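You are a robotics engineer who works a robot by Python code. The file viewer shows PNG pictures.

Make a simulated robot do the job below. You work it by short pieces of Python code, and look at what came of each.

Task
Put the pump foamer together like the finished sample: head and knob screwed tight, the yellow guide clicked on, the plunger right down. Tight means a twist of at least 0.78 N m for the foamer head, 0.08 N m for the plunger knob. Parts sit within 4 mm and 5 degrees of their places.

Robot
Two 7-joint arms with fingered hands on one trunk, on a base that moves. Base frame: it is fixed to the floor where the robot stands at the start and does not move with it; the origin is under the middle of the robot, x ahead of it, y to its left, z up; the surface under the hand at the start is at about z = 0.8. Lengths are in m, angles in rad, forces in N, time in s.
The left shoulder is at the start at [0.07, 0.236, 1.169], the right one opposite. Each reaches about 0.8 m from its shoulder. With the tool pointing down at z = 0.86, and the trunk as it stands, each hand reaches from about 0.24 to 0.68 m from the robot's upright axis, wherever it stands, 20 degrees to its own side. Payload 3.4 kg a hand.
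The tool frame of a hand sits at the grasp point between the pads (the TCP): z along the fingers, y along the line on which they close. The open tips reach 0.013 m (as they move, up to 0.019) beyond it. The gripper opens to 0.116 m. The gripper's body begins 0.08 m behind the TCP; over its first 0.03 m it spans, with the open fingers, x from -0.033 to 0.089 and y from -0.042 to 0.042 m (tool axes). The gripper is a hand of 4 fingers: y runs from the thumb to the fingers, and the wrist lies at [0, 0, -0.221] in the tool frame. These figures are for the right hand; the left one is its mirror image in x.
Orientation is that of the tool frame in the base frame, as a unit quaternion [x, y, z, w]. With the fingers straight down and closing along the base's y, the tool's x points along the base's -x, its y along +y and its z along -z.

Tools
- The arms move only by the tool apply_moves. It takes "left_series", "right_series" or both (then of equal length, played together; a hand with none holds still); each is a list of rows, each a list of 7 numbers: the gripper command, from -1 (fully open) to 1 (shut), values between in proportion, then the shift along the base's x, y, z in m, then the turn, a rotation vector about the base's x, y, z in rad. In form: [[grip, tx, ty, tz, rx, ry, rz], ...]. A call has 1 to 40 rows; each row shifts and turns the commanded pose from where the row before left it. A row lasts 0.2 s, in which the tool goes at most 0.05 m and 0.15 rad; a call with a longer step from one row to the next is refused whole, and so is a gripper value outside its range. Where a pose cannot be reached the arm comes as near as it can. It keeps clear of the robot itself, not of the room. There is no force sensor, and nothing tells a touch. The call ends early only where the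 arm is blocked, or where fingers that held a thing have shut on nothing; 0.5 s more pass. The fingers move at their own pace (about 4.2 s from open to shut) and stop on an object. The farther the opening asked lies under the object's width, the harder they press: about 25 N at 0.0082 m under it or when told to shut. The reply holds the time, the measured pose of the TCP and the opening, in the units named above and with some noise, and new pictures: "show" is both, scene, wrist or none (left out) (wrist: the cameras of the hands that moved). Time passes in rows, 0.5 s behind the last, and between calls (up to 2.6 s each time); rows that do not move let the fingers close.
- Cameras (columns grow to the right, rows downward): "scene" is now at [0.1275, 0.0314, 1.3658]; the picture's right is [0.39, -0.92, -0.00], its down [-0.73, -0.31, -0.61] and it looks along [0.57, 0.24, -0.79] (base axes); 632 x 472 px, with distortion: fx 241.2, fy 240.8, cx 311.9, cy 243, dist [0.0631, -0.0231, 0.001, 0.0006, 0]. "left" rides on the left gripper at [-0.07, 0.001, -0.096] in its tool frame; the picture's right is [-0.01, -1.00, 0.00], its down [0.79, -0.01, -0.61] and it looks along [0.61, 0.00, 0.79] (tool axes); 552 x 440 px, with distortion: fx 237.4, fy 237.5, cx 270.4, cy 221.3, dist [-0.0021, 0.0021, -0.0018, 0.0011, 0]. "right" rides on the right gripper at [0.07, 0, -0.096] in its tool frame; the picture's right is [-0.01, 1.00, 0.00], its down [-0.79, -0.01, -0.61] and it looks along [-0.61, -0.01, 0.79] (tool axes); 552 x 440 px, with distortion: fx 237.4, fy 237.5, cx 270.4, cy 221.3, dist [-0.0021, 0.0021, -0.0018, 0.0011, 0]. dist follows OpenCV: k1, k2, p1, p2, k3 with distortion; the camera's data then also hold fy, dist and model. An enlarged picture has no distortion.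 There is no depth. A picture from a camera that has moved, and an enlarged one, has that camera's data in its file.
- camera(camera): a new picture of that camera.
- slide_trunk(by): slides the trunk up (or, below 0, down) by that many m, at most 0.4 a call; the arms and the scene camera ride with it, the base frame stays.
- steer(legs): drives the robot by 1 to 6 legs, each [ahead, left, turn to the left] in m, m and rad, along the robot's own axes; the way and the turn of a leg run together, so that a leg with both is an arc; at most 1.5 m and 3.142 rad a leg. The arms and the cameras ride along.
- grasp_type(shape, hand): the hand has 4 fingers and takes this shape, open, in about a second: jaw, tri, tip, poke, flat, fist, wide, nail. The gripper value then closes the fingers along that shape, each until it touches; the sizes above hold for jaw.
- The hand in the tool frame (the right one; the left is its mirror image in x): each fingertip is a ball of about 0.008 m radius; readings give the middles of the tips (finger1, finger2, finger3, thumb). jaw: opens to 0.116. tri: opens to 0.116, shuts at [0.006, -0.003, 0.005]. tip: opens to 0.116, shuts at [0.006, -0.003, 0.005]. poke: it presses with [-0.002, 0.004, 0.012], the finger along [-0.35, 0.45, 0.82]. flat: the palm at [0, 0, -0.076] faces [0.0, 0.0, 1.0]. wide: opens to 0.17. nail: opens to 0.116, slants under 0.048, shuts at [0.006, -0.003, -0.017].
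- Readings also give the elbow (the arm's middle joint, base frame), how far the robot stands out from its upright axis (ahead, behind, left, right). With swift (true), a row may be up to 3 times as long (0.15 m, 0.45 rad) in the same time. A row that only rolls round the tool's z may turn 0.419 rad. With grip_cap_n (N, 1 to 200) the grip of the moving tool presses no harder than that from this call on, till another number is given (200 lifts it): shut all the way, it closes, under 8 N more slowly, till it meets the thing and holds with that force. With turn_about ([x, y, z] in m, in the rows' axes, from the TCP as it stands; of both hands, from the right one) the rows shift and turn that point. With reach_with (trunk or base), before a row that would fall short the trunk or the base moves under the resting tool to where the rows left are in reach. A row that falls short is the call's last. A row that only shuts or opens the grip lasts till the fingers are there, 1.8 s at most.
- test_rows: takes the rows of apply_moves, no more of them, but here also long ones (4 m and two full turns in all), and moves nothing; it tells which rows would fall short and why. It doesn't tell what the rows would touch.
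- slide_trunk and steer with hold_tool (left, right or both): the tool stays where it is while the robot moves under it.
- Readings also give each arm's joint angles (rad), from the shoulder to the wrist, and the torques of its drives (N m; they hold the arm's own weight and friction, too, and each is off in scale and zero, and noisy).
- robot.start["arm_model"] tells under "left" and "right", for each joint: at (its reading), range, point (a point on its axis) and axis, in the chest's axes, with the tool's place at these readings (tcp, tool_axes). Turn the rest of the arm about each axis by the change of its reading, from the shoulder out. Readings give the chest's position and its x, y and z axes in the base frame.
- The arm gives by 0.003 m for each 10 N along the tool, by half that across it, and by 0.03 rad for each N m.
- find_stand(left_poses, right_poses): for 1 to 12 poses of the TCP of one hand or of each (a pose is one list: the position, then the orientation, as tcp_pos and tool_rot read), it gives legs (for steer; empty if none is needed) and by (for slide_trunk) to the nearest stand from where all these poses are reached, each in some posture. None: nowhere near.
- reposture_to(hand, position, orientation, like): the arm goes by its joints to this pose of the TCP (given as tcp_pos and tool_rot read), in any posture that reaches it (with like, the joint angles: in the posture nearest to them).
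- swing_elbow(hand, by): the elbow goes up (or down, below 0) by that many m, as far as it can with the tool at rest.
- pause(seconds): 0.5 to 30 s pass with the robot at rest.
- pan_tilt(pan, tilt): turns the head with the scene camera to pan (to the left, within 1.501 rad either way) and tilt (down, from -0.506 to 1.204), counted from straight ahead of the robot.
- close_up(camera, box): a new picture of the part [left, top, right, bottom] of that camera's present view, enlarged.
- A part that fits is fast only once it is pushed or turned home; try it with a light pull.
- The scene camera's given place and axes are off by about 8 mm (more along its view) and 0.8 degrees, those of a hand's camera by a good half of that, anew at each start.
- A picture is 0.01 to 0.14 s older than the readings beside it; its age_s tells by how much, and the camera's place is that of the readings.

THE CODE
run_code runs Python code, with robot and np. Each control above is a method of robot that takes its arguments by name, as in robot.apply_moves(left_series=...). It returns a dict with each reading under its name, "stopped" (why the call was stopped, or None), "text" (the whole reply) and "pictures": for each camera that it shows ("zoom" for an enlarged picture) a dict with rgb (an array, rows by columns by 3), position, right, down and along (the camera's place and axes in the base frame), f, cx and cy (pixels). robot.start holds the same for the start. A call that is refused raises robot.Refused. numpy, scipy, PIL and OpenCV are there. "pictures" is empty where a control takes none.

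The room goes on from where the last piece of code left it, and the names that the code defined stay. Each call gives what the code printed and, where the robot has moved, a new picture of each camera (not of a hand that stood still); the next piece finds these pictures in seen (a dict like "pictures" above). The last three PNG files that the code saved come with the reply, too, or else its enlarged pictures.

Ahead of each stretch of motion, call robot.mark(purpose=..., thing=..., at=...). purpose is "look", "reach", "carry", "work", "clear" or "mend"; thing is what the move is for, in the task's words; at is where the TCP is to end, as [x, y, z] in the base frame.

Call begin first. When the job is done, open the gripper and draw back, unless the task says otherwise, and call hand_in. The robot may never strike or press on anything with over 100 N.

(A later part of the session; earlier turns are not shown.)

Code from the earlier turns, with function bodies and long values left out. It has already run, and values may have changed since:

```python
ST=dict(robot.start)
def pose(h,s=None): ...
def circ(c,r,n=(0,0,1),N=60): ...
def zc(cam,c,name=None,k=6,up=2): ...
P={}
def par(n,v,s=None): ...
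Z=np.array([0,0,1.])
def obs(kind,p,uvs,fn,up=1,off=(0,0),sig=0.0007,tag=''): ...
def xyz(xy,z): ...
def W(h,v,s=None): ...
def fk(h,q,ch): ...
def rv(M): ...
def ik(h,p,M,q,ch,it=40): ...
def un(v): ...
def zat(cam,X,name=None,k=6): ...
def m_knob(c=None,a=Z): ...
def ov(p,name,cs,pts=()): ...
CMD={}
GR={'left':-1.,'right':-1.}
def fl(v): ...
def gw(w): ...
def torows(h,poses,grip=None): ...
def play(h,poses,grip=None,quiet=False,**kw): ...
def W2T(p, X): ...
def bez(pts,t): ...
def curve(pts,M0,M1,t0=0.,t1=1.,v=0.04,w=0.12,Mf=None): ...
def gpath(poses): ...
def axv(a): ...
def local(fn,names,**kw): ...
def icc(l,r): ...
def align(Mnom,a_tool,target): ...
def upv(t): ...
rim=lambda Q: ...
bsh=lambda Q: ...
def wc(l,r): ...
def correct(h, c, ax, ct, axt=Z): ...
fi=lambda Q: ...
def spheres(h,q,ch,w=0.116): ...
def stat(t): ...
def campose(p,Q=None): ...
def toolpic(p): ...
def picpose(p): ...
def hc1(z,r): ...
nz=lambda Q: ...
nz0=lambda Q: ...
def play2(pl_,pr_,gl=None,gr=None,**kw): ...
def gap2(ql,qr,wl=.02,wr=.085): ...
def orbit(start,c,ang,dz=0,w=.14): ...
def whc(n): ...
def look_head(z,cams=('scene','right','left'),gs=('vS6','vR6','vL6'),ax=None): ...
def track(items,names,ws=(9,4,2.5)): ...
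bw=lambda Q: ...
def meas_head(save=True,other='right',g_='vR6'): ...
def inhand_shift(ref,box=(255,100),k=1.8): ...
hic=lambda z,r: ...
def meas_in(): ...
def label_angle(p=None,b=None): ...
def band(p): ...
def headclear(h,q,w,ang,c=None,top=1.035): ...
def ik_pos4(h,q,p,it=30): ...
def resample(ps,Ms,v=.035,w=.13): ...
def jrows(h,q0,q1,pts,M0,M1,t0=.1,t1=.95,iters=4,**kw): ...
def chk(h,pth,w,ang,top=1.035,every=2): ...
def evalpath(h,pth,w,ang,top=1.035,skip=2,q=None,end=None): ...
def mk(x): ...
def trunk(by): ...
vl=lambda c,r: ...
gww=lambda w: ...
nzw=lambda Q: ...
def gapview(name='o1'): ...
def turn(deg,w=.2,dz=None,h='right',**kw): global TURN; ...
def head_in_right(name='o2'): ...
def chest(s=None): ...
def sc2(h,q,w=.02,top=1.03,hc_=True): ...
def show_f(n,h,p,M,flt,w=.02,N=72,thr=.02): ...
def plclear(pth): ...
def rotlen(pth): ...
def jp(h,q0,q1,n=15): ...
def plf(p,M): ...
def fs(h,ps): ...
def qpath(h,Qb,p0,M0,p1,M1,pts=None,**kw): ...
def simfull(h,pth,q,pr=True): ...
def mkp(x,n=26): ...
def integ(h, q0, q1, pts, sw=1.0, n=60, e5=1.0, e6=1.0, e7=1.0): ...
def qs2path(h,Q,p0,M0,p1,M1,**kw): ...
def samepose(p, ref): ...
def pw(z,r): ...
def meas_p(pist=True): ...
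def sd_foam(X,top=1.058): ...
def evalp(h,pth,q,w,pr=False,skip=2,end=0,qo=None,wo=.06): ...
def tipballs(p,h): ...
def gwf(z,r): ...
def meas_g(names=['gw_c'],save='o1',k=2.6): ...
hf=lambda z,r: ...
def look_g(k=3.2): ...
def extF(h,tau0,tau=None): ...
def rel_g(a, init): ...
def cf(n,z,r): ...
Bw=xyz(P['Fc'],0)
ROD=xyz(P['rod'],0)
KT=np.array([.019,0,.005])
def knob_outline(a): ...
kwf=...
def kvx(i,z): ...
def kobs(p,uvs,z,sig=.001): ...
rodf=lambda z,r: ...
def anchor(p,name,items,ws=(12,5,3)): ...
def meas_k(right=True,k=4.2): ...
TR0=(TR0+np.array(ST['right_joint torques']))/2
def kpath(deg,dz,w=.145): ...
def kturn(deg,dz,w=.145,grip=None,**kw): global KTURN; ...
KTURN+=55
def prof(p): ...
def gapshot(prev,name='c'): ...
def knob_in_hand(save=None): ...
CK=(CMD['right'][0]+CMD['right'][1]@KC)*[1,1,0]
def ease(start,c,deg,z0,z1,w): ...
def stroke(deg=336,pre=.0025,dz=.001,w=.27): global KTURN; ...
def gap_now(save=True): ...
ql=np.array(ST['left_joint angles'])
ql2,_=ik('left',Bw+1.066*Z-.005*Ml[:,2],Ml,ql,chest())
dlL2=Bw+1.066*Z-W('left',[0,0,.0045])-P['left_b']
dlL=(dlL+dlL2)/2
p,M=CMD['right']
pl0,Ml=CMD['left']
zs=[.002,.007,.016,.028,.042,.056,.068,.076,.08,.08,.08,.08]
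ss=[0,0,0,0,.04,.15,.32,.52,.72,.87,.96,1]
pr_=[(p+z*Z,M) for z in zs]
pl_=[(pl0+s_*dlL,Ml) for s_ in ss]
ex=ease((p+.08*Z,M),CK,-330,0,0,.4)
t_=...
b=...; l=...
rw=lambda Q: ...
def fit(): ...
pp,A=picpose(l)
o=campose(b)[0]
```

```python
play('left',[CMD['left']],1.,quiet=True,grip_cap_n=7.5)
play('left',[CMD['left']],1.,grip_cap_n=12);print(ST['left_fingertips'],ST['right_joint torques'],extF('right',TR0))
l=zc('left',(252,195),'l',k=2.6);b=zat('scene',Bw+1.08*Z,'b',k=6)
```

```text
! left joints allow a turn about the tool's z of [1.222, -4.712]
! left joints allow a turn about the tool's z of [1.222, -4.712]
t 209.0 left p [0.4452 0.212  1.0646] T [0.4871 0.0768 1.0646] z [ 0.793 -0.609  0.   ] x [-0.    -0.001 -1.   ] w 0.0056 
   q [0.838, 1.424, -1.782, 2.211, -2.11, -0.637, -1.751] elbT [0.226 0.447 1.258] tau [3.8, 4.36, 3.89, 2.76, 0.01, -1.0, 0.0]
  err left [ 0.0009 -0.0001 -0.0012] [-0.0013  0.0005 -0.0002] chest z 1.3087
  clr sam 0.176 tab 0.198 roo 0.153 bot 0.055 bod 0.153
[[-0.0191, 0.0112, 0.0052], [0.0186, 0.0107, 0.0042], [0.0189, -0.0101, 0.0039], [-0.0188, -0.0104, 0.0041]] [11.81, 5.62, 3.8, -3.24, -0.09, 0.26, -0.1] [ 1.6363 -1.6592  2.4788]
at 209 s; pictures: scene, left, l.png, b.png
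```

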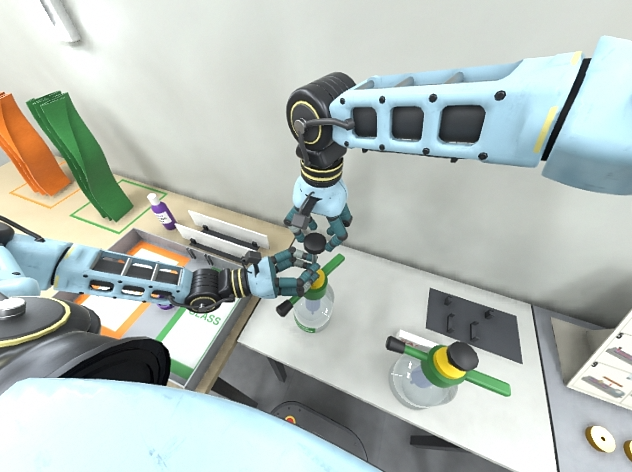

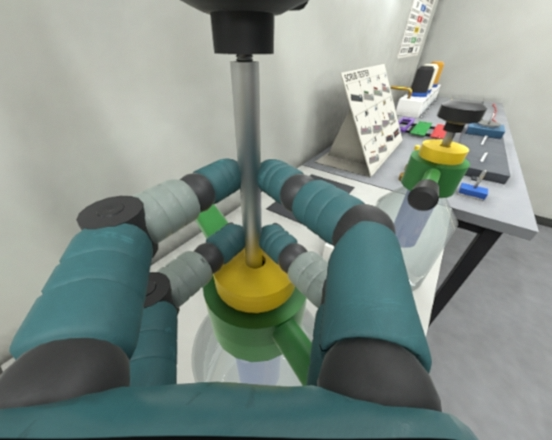

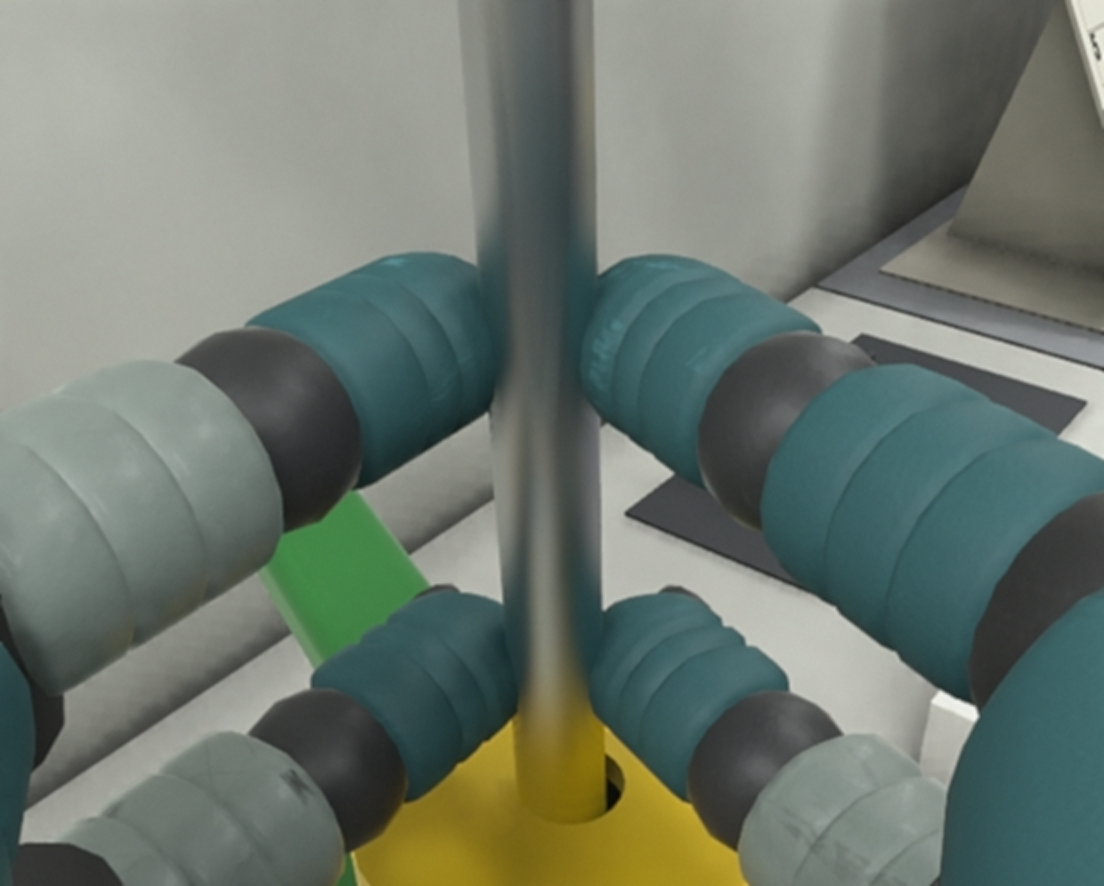

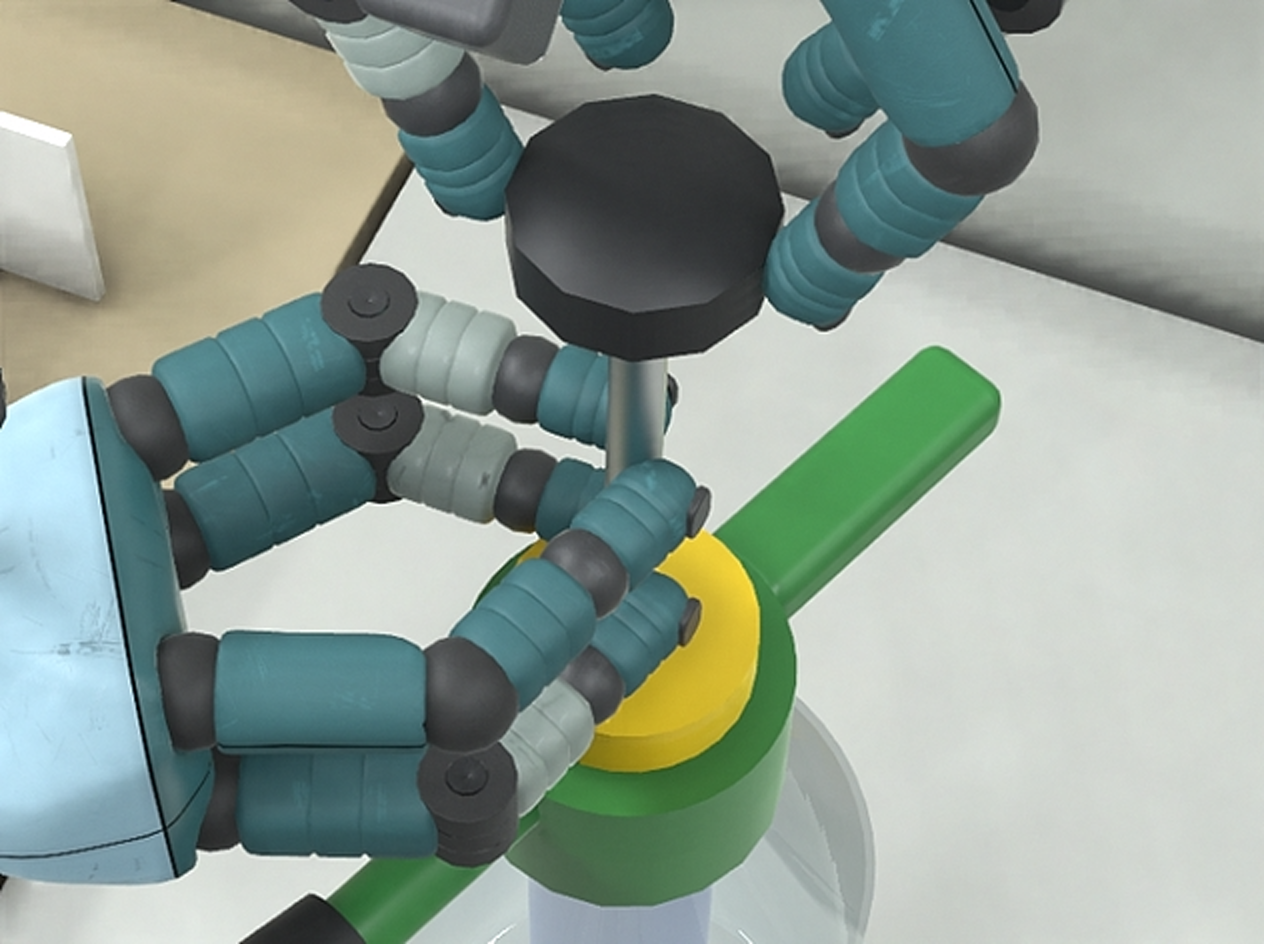

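```python
def rewind(deg=330):
    c,ang=knob_in_hand();p,M=CMD['right']
    play('right',[(p,M)],gw(.055),quiet=True)
    assert ST['right_width']>.052
    play('right',ease((p,M),CK,-deg+ang,0,0,.4),swift=True);return knob_in_hand('o1')
robot.mark(purpose='work',thing='plunger knob',at=fl(CMD['right'][0]-.002*Z))
c,ang=rewind();g1=zc('left',(246,50),'g',k=6);print(ST['left_fingertips'],ST['left_width'])
```

```text
knob in tool [0.0182 0.0003 0.027 ] flat turned cw by -1.5 deg amp 0.0003 0.72
! right joints allow a turn about the tool's z of [0.175, -5.934]
! right joints allow a turn about the tool's z of [5.934, -0.175]
t 213.9 right p [0.4668 0.2052 1.1546] T [0.5059 0.0641 1.1546] z [-0.    -0.004 -1.   ] x [-0.981  0.195 -0.   ] w 0.0552 
   q [1.733, -0.113, -1.524, 1.323, -1.422, 1.639, -2.8] elbT [ 0.432 -0.234  1.353] tau [12.36, 1.53, 5.3, -0.1, -0.12, -0.11, -0.11]
  err right [ 0.001  -0.0008 -0.0009] [-0.004   0.0004  0.0012] chest z 1.3087
  clr sam 0.198 tab 0.414 roo 0.226 bot 0.221 bod 0.133
knob in tool [0.0182 0.002  0.0268] flat turned cw by -0.1 deg amp 0.0003 0.8
[[-0.0191, 0.0112, 0.0052], [0.0186, 0.0107, 0.0042], [0.0189, -0.0101, 0.0039], [-0.019, -0.0092, 0.0037]] 0.0057
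at 214 s; pictures: scene, right, left, o1.png, g.png
```

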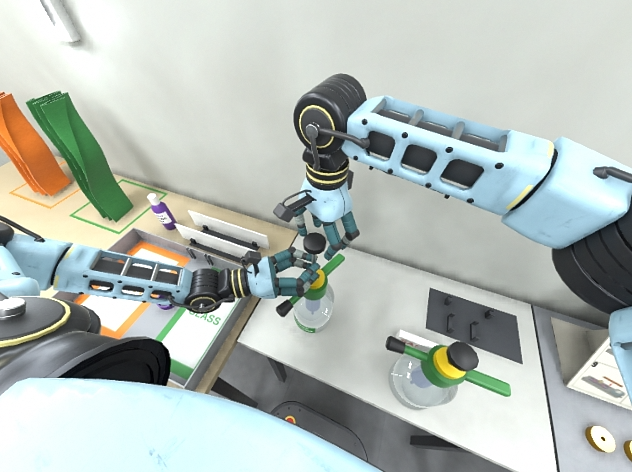

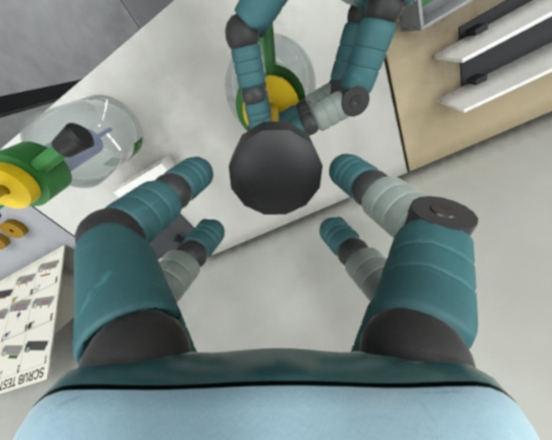

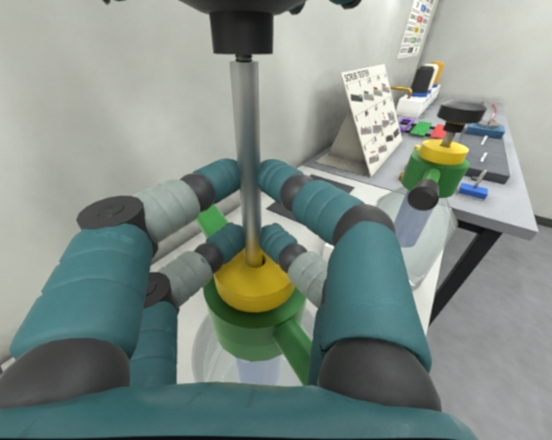

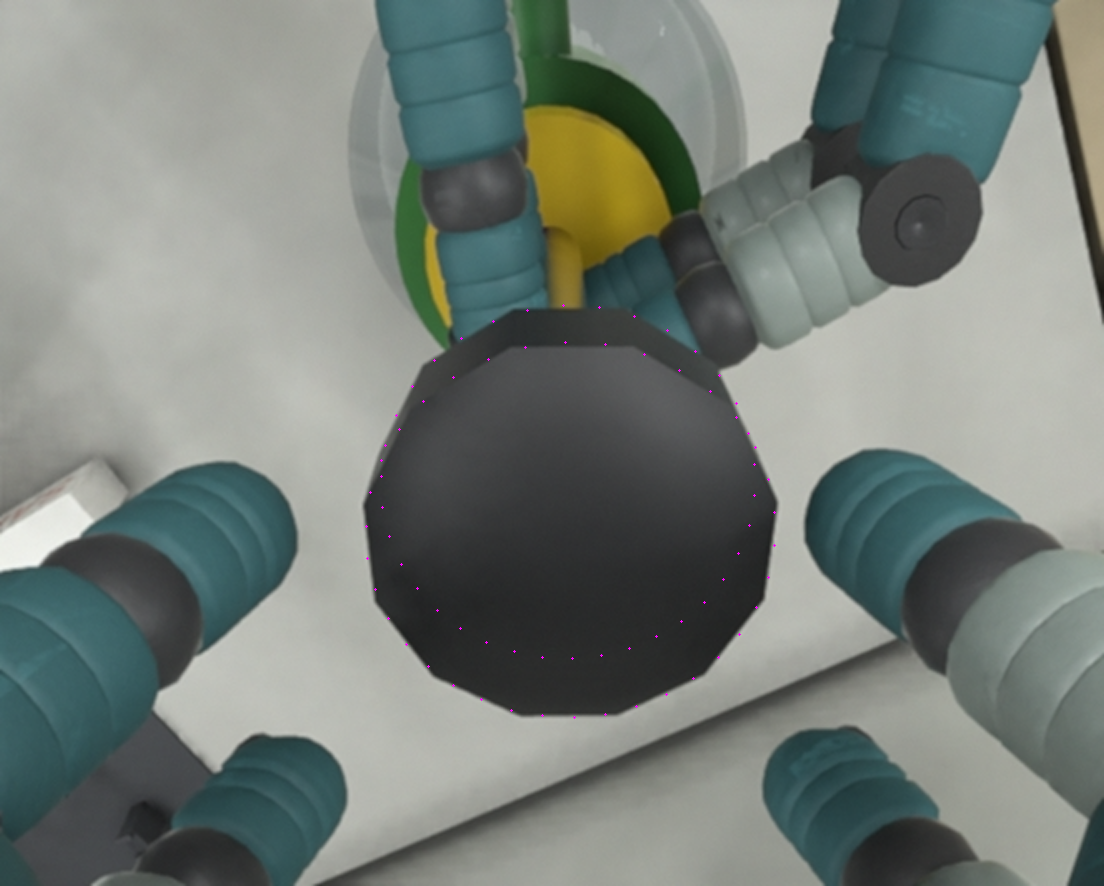

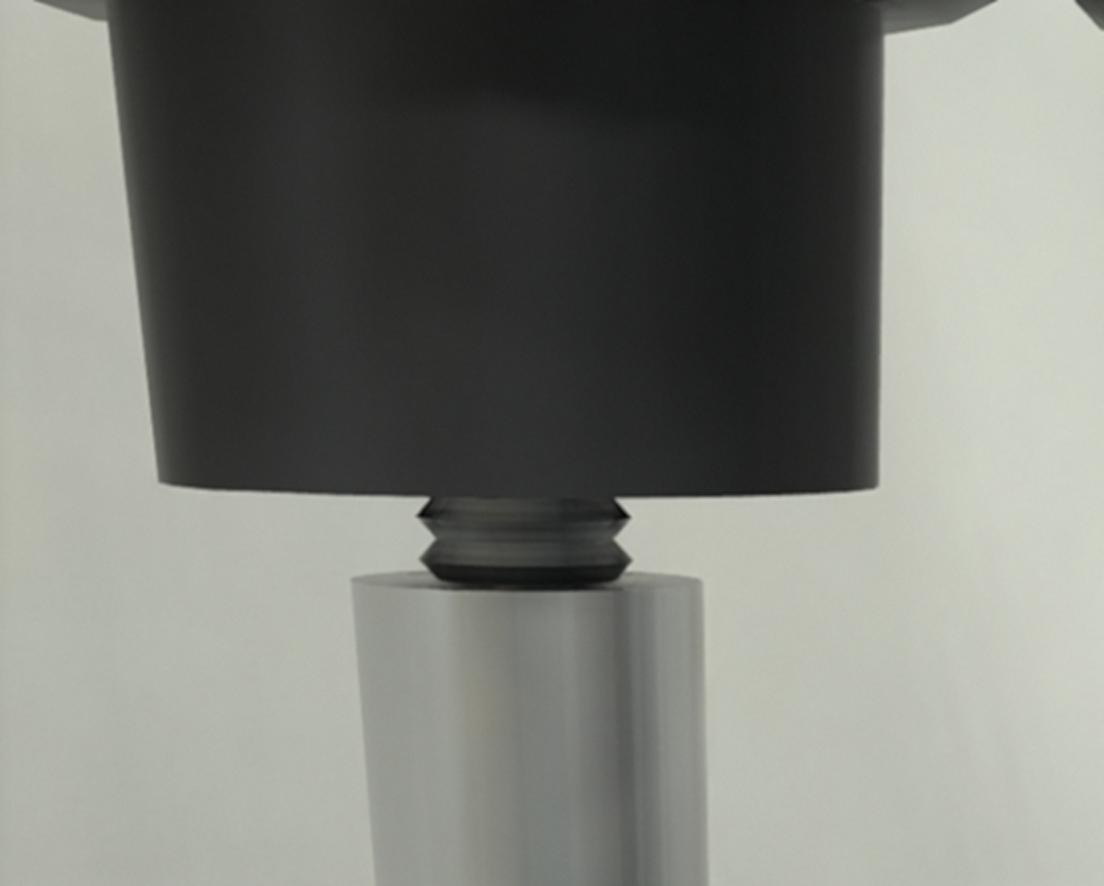

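```python
def stroke(deg=330,sh=np.zeros(3),dz=.0012,w=.27,g=gw(.034)):
    global KTURN,CK
    p,M=CMD['right'];v=M@sh;p=p+v;CK=CK+v*[1,1,0]
    if GR['right']!=g: play('right',[(p,M),(p,M)] if sh.any() else [(p,M)],g,quiet=True)
    play('right',ease((p,M),CK,deg,0,-dz,w),quiet=True,**({'swift':True} if w>.15 else {}));KTURN+=deg;a_,A=pose('right')
    print('turn',KTURN,'q',ST['right_joint angles'],'tau',ST['right_joint torques'],'lag',np.round(rv(A@CMD['right'][1].T),4),'dp',np.round(a_-CMD['right'][0],4),'F',extF('right',TR0),'\n R',ST['right_fingertips'],'\n L',ST['left_fingertips'],ST['left_joint torques'])
stroke(330,np.array([-.0004,.0012,0]))
c,ang=knob_in_hand('o1');g2=zc('left',(246,50),'g',k=6)
```

```text
! right joints allow a turn about the tool's z of [5.934, -0.175]
! right joints allow a turn about the tool's z of [0.175, -5.934]
turn 990 q [2.112, -0.223, -1.948, 1.262, -0.895, 1.321, 2.81] tau [10.96, 3.94, 3.7, -2.75, 0.0, -0.15, -0.03] lag [-0.0043  0.0013 -0.0026] dp [-0.0007  0.0005 -0.0005] F [ 1.043   0.3056 -1.0842] 
 R [[0.0194, 0.0275, 0.0045], [-0.0192, 0.0203, 0.0033], [-0.019, -0.0209, 0.0036], [0.019, -0.0267, 0.005]] 
 L [[-0.0191, 0.0112, 0.0052], [0.0186, 0.0107, 0.0042], [0.0189, -0.0101, 0.0039], [-0.0189, -0.0101, 0.0037]] [4.83, 4.16, 4.97, 4.16, -0.13, -1.5, -0.06]
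knob in tool [0.0184 0.0004 0.0267] flat turned cw by 0.9 deg amp 0.0003 0.8
at 220 s; pictures: scene, right, left, o1.png, g.png
```

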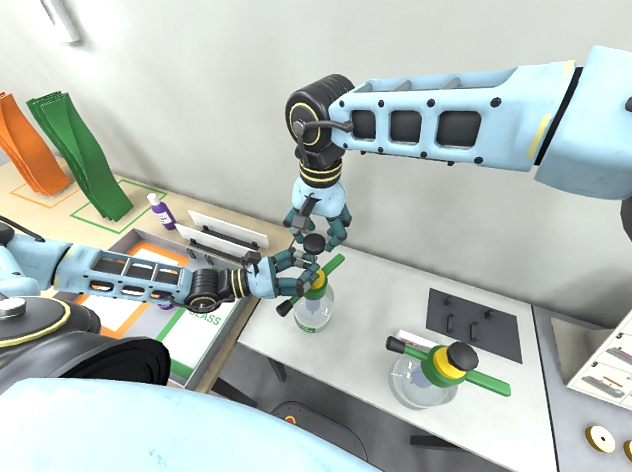

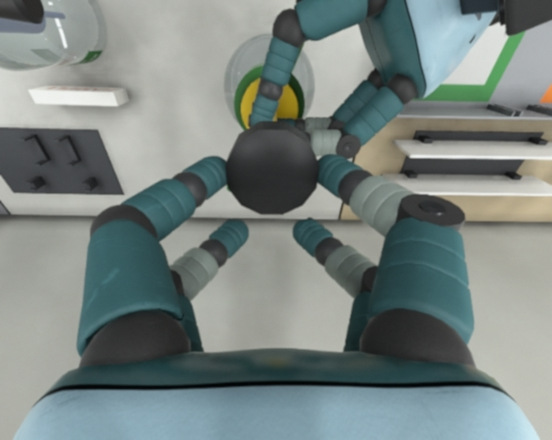

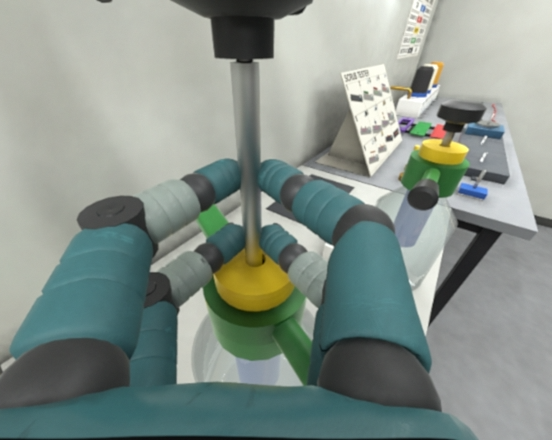

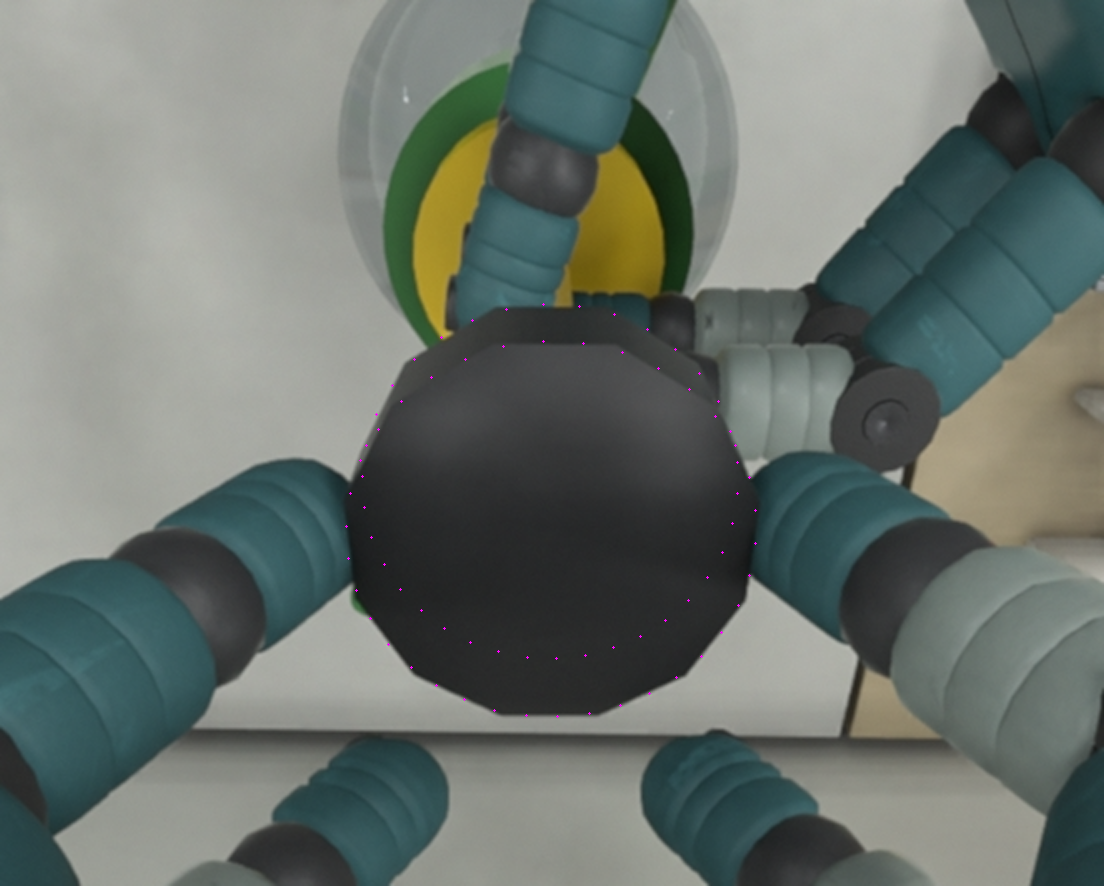

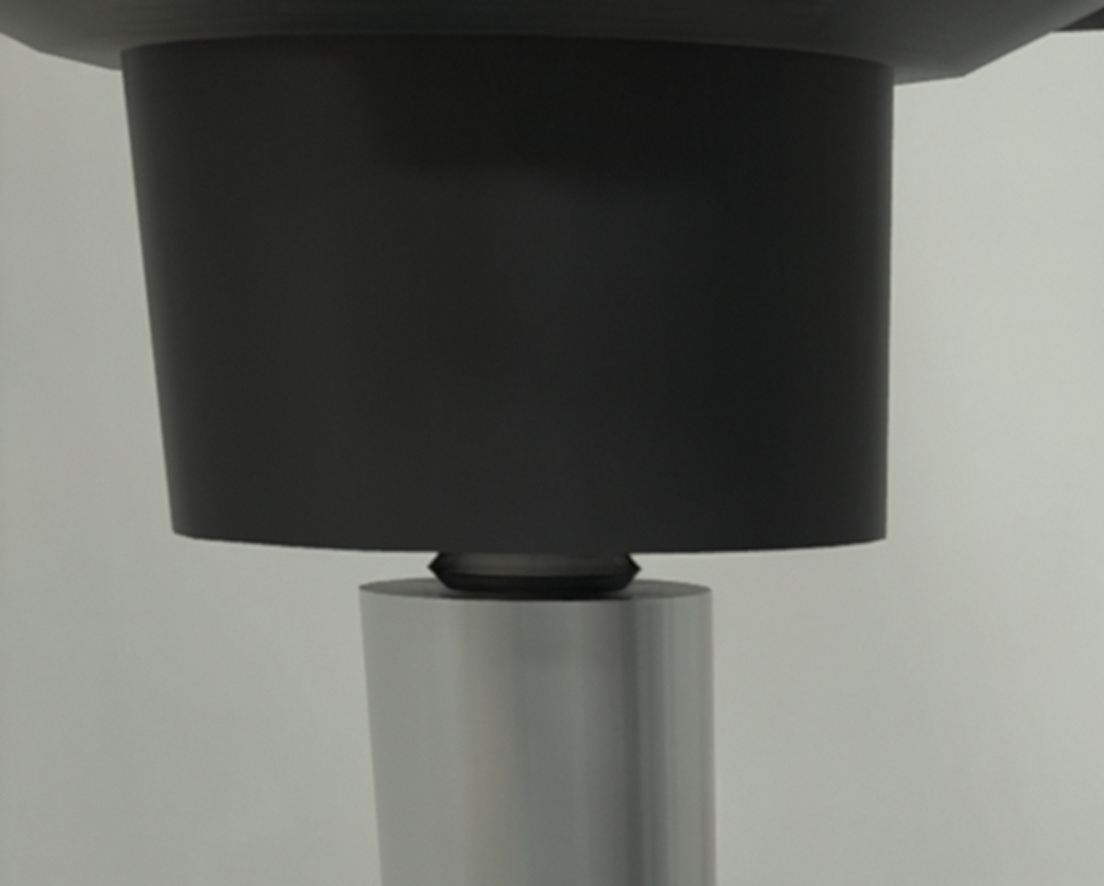

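```python
print([k for k in robot.camera(camera='left').keys()])
c,ang=rewind(270)
sh=np.clip((c-np.array([.0186,0.0002,.0265]))*[.6,.6,.8],-.0015,.0015);print(sh)
stroke(275,sh,dz=.0007)
c,ang=knob_in_hand('o1');g3=zc('left',(246,50),'g',k=6)
```

```text
['stopped', 'text', 'taken', 'pictures']
knob in tool [0.0184 0.0005 0.0267] flat turned cw by 0.9 deg amp 0.0003 0.83
! right joints allow a turn about the tool's z of [0.175, -5.934]
! right joints allow a turn about the tool's z of [4.887, -1.222]
t 224.2 right p [0.4549 0.193  1.1544] T [0.491  0.0558 1.1544] z [-0.001 -0.002 -1.   ] x [-0.299  0.954 -0.001] w 0.0551 
   q [1.77, -0.068, -1.559, 1.426, -1.374, 1.599, -1.681] elbT [ 0.433 -0.243  1.366] tau [11.92, 2.59, 5.48, -0.39, -0.1, 0.0, -0.13]
  err right [0.0012 0.0002 0.0001] [-0.0016  0.0012 -0.0062] chest z 1.3101
  clr sam 0.194 tab 0.414 roo 0.239 bot 0.221 bod 0.135
knob in tool [0.018  0.0002 0.0275] flat turned cw by -1.6 deg amp 0.0003 1.07
[-0.0004 -0.      0.0008]
! right joints allow a turn about the tool's z of [4.887, -1.222]
! right joints allow a turn about the tool's z of [0.175, -5.934]
turn 1265 q [2.121, -0.215, -1.958, 1.276, -0.887, 1.306, 2.909] tau [12.27, 4.59, 3.86, -2.94, -0.03, -0.04, -0.01] lag [ 0.002   0.0002 -0.0003] dp [ 0.0004 -0.0011  0.0012] F [ 1.2422 -0.3123  1.7108] 
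 R [[0.0193, 0.0277, 0.0054], [-0.0185, 0.0173, 0.0022], [-0.0194, -0.0205, 0.0033], [0.0184, -0.0272, 0.005]] 
 L [[-0.0192, 0.0099, 0.0037], [0.0186, 0.0107, 0.0042], [0.0189, -0.0101, 0.0039], [-0.0189, -0.0101, 0.0037]] [4.79, 4.77, 4.06, 3.66, -0.15, -0.97, -0.02]
knob in tool [ 0.0187 -0.      0.026 ] flat turned cw by -0.8 deg amp 0.0002 0.9
at 230 s; pictures: scene, right, left, o1.png, g.png
```

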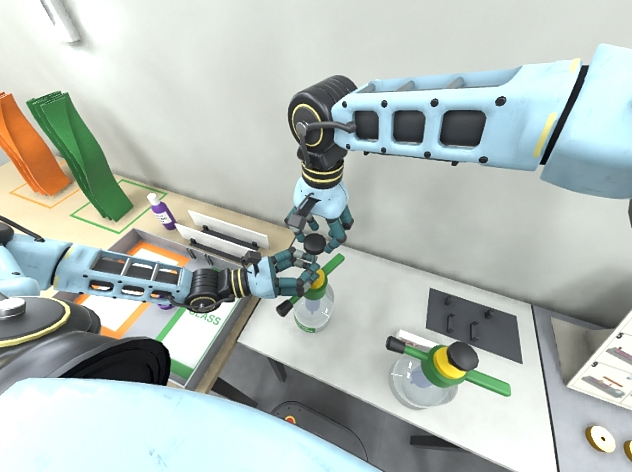

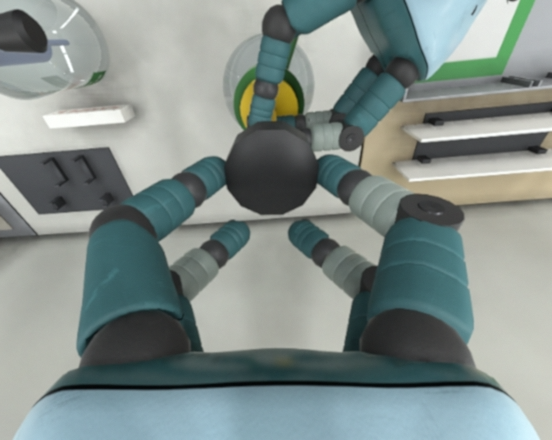

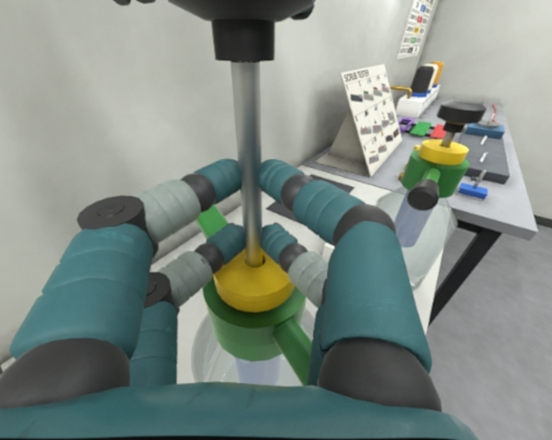

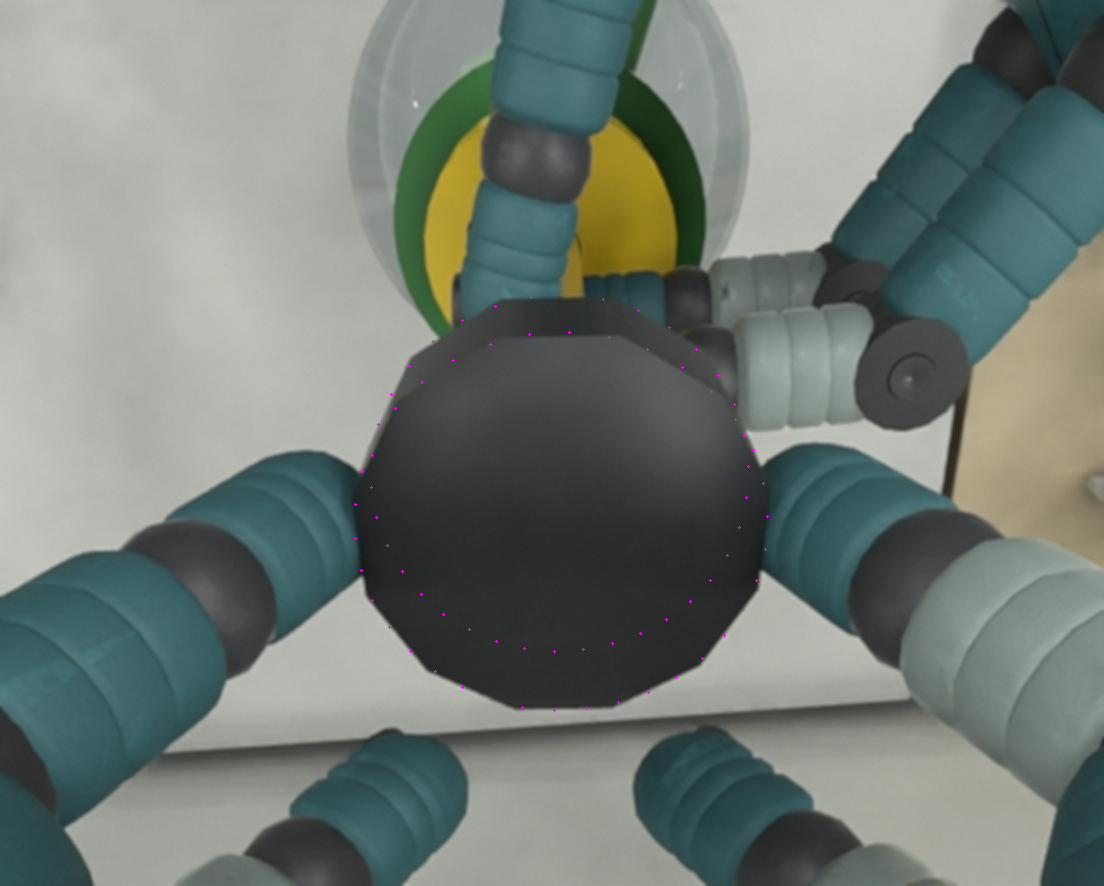

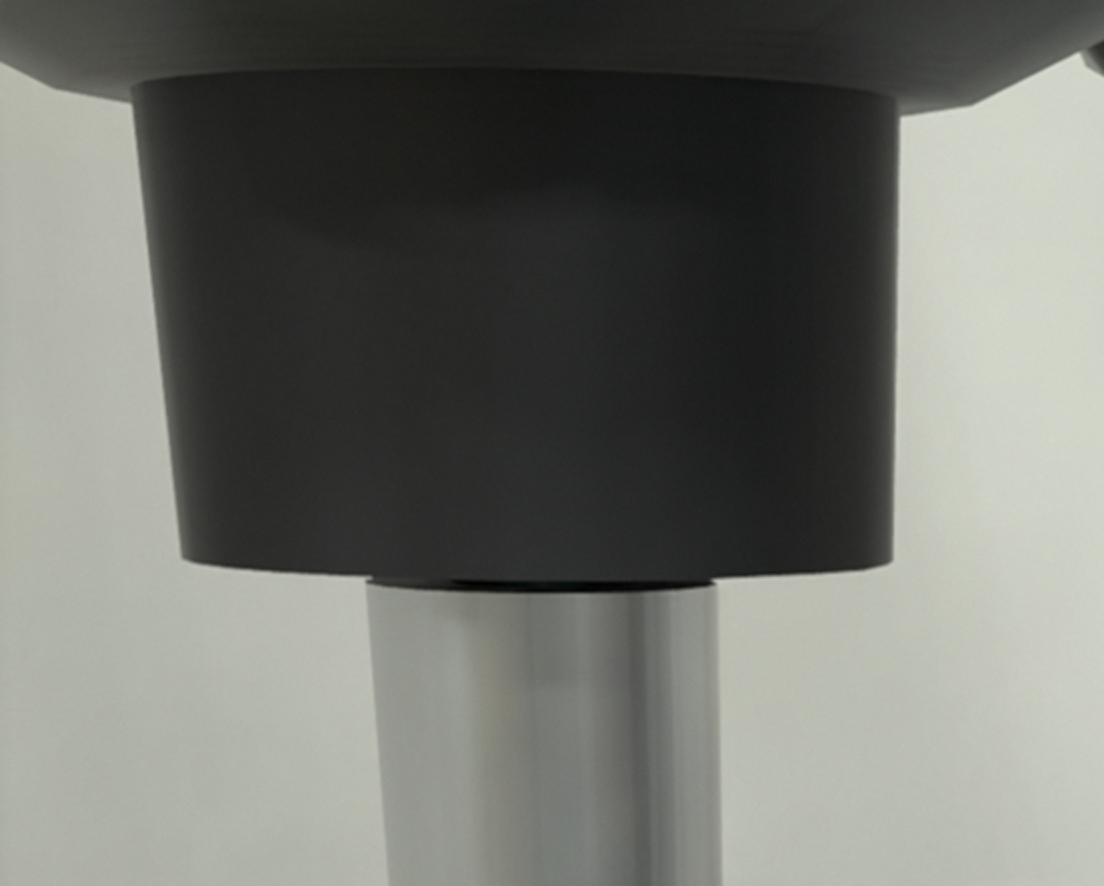

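```python
c,ang=rewind(270)
sh=np.clip((c-np.array([.0186,0.0002,.0265]))*[.6,.6,.8],-.0015,.0015);print(sh)
stroke(150,sh,dz=.0004)
def twist():
    h='right';q=np.array(ST[h+'_joint angles']);a_,A,pts,ax=fk(h,q,chest());X=a_+A@KT;J=np.c_[np.cross(ax,X-pts),ax@(-Z)][4:]
    tau=np.array(ST[h+'_joint torques'])[4:]-np.array([-.06,-.02,-.055]);x=np.linalg.solve(J[:,[0,1,3]],tau);print('side force',x[:2].round(2),'twist %.3f'%x[2]);return x[2]
twist();c,ang=knob_in_hand('o1');g4=zc('left',(246,50),'g',k=6)
```

```text
knob in tool [ 0.0186 -0.      0.026 ] flat turned cw by -0.7 deg amp 0.0002 0.88
! right joints allow a turn about the tool's z of [0.175, -5.934]
! right joints allow a turn about the tool's z of [4.887, -1.396]
t 234.6 right p [0.4508 0.1913 1.1521] T [0.4866 0.0554 1.1521] z [-0.002  0.001 -1.   ] x [-0.232  0.973  0.002] w 0.0545 
   q [1.773, -0.059, -1.567, 1.442, -1.368, 1.587, -1.602] elbT [ 0.433 -0.25   1.359] tau [11.68, 2.21, 5.42, -0.75, -0.15, -0.06, -0.1]
  err right [-0.0016 -0.0008 -0.0006] [ 0.0012  0.0016 -0.0015] chest z 1.3091
  clr sam 0.192 tab 0.411 roo 0.240 bot 0.218 bod 0.136
knob in tool [0.0192 0.0001 0.0256] flat turned cw by -1.7 deg amp 0.0002 1.07
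[ 0.0004 -0.0001 -0.0007]
! right joints allow a turn about the tool's z of [4.887, -1.396]
! right joints allow a turn about the tool's z of [2.094, -4.014]
turn 1415 q [1.932, -0.206, -1.719, 1.304, -1.166, 1.457, 0.969] tau [12.42, 3.57, 5.45, -1.36, 0.06, 0.02, -0.03] lag [-0.0021  0.0053 -0.    ] dp [-0.0001 -0.0011  0.0003] F [-0.1223 -0.4896  2.028 ] 
 R [[0.0197, 0.0289, 0.0051], [-0.0195, 0.0202, 0.0025], [-0.0185, -0.0219, 0.0038], [0.0178, -0.0266, 0.0052]] 
 L [[-0.0192, 0.0099, 0.0037], [0.0186, 0.0107, 0.0042], [0.0189, -0.0101, 0.0039], [-0.0189, -0.0101, 0.0037]] [4.22, 5.11, 3.89, 2.51, 0.11, -0.78, 0.03]
side force [-0.49 -0.26] twist 0.015
knob in tool [0.0194 0.0004 0.0253] flat turned cw by -5.3 deg amp 0.0001 1.62
at 239 s; pictures: scene, right, left, o1.png, g.png
```

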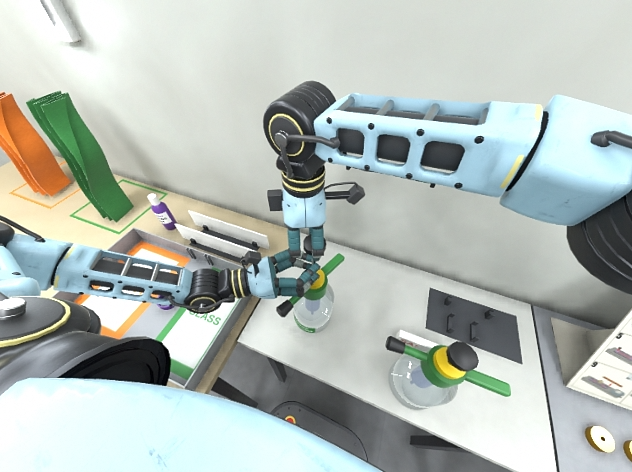

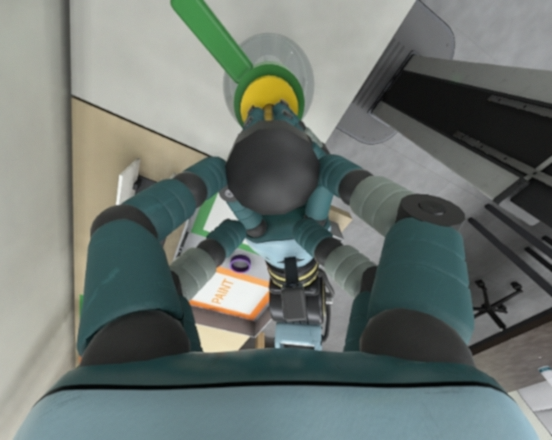

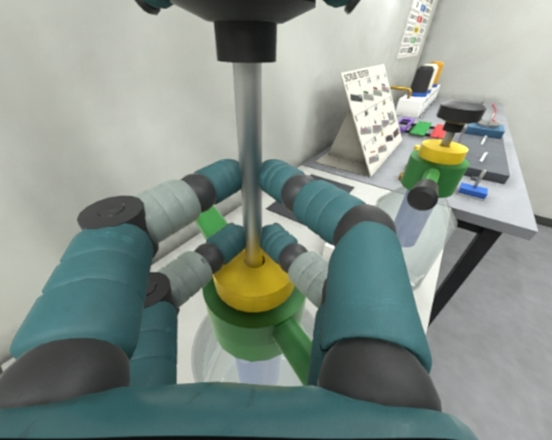

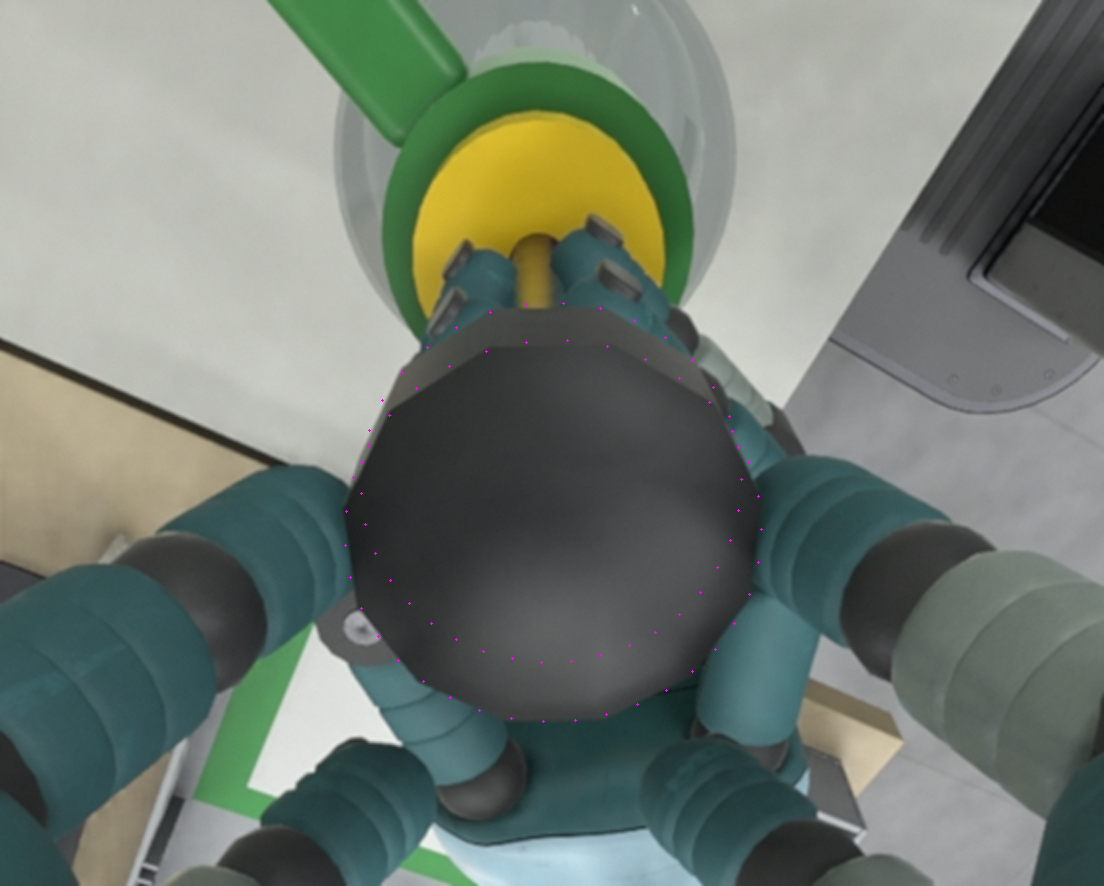

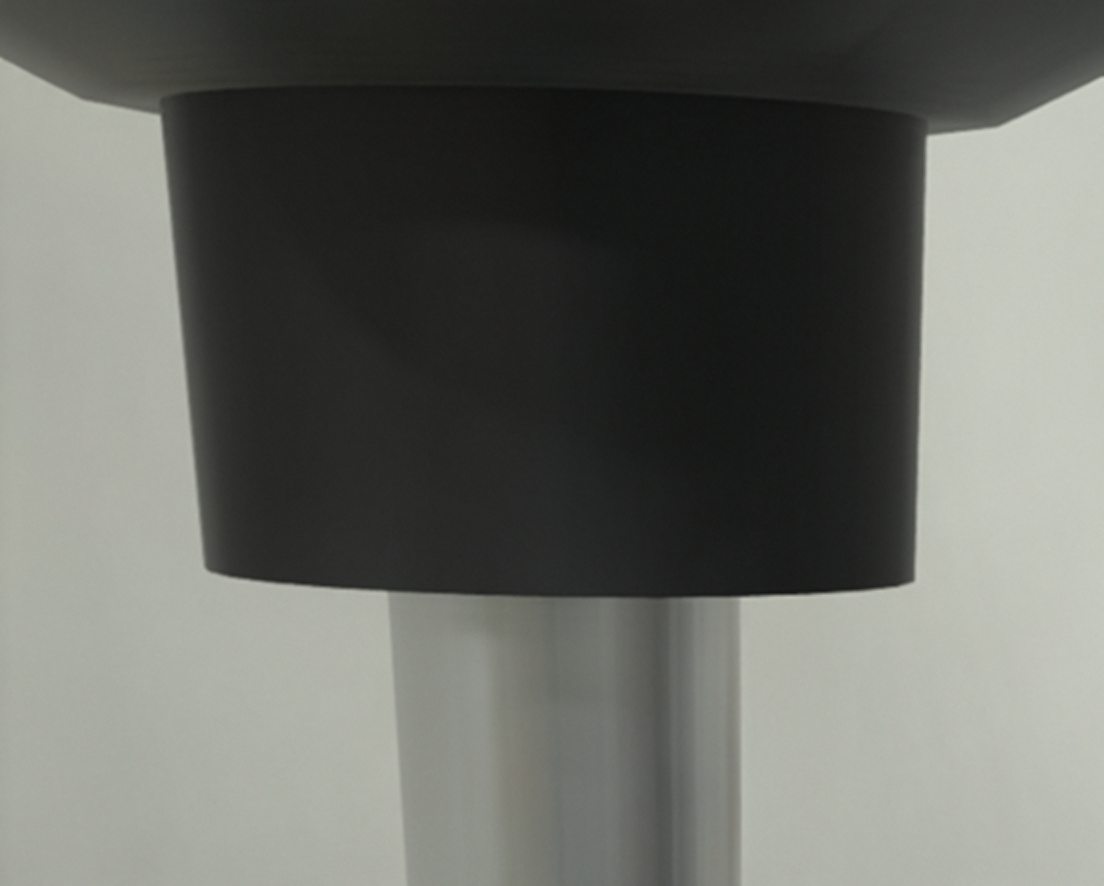

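```python
import inspect
robot.mark(purpose='work',thing='plunger knob',at=[float(x) for x in CMD['right'][0]])
play('left',[CMD['left']],1.,quiet=True,grip_cap_n=20)
print(ST['left_width'],ST['left_fingertips'])
twist()
for i in range(3):
    stroke(14,dz=0,w=.09); t=twist()
    if t>.13: break
zc('left',(246,50),'o1',4)
```

```text
! left joints allow a turn about the tool's z of [1.222, -4.712]
0.0057 [[-0.0192, 0.0099, 0.0037], [0.0185, 0.0102, 0.0042], [0.0192, -0.0098, 0.0038], [-0.0189, -0.0101, 0.0037]]
side force [-0.25 -0.62] twist 0.003
! right joints allow a turn about the tool's z of [1.92, -4.189]
turn 1429 q [1.946, -0.218, -1.74, 1.276, -1.141, 1.445, 1.194] tau [11.51, 3.54, 5.22, -1.76, -0.08, 0.0, -0.03] lag [ 0.0003  0.0045 -0.0027] dp [ 0.0005  0.0006 -0.0007] F [ 0.4474 -0.1845  0.3186] 
 R [[0.0197, 0.0289, 0.0051], [-0.0193, 0.0168, 0.003], [-0.0183, -0.0202, 0.0026], [0.0178, -0.0266, 0.0052]] 
 L [[-0.0192, 0.0099, 0.0037], [0.0185, 0.0102, 0.0042], [0.0192, -0.0098, 0.0038], [-0.0193, -0.0087, 0.003]] [4.08, 5.11, 3.84, 2.96, 0.01, -0.72, -0.02]
side force [ 0.11 -0.07] twist 0.026
! right joints allow a turn about the tool's z of [1.571, -4.363]
turn 1443 q [1.958, -0.225, -1.761, 1.258, -1.119, 1.433, 1.417] tau [12.0, 3.54, 4.92, -1.76, 0.06, 0.09, -0.02] lag [ 0.002   0.006  -0.0021] dp [-0.0002  0.0001 -0.0009] F [ 0.0873 -0.745   0.9704] 
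 R [[0.0197, 0.0289, 0.0051], [-0.0189, 0.0195, 0.0028], [-0.019, -0.0217, 0.0042], [0.0188, -0.0266, 0.0047]] 
 L [[-0.0192, 0.0099, 0.0037], [0.0185, 0.0102, 0.0042], [0.0192, -0.0098, 0.0038], [-0.0193, -0.0087, 0.003]] [4.43, 4.24, 4.43, 2.92, 0.14, -0.99, -0.03]
side force [-0.45 -0.54] twist 0.024
! right joints allow a turn about the tool's z of [1.396, -4.712]
turn 1457 q [1.974, -0.232, -1.785, 1.239, -1.094, 1.422, 1.635] tau [11.2, 4.36, 4.63, -1.89, -0.05, 0.18, -0.01] lag [0.0014 0.0043 0.0024] dp [ 0.0003  0.0002 -0.0012] F [ 0.7909 -1.1459 -0.0318] 
 R [[0.0192, 0.0282, 0.0049], [-0.019, 0.0148, 0.0017], [-0.0192, -0.0171, 0.0028], [0.0179, -0.0265, 0.0052]] 
 L [[-0.0192, 0.0099, 0.0037], [0.0185, 0.0102, 0.0042], [0.0192, -0.0098, 0.0038], [-0.0193, -0.0087, 0.003]] [4.78, 4.66, 4.26, 2.77, 0.17, -0.98, 0.03]
side force [ 0.07 -0.88] twist 0.046
at 244 s; pictures: scene, right, left, o1.png
```

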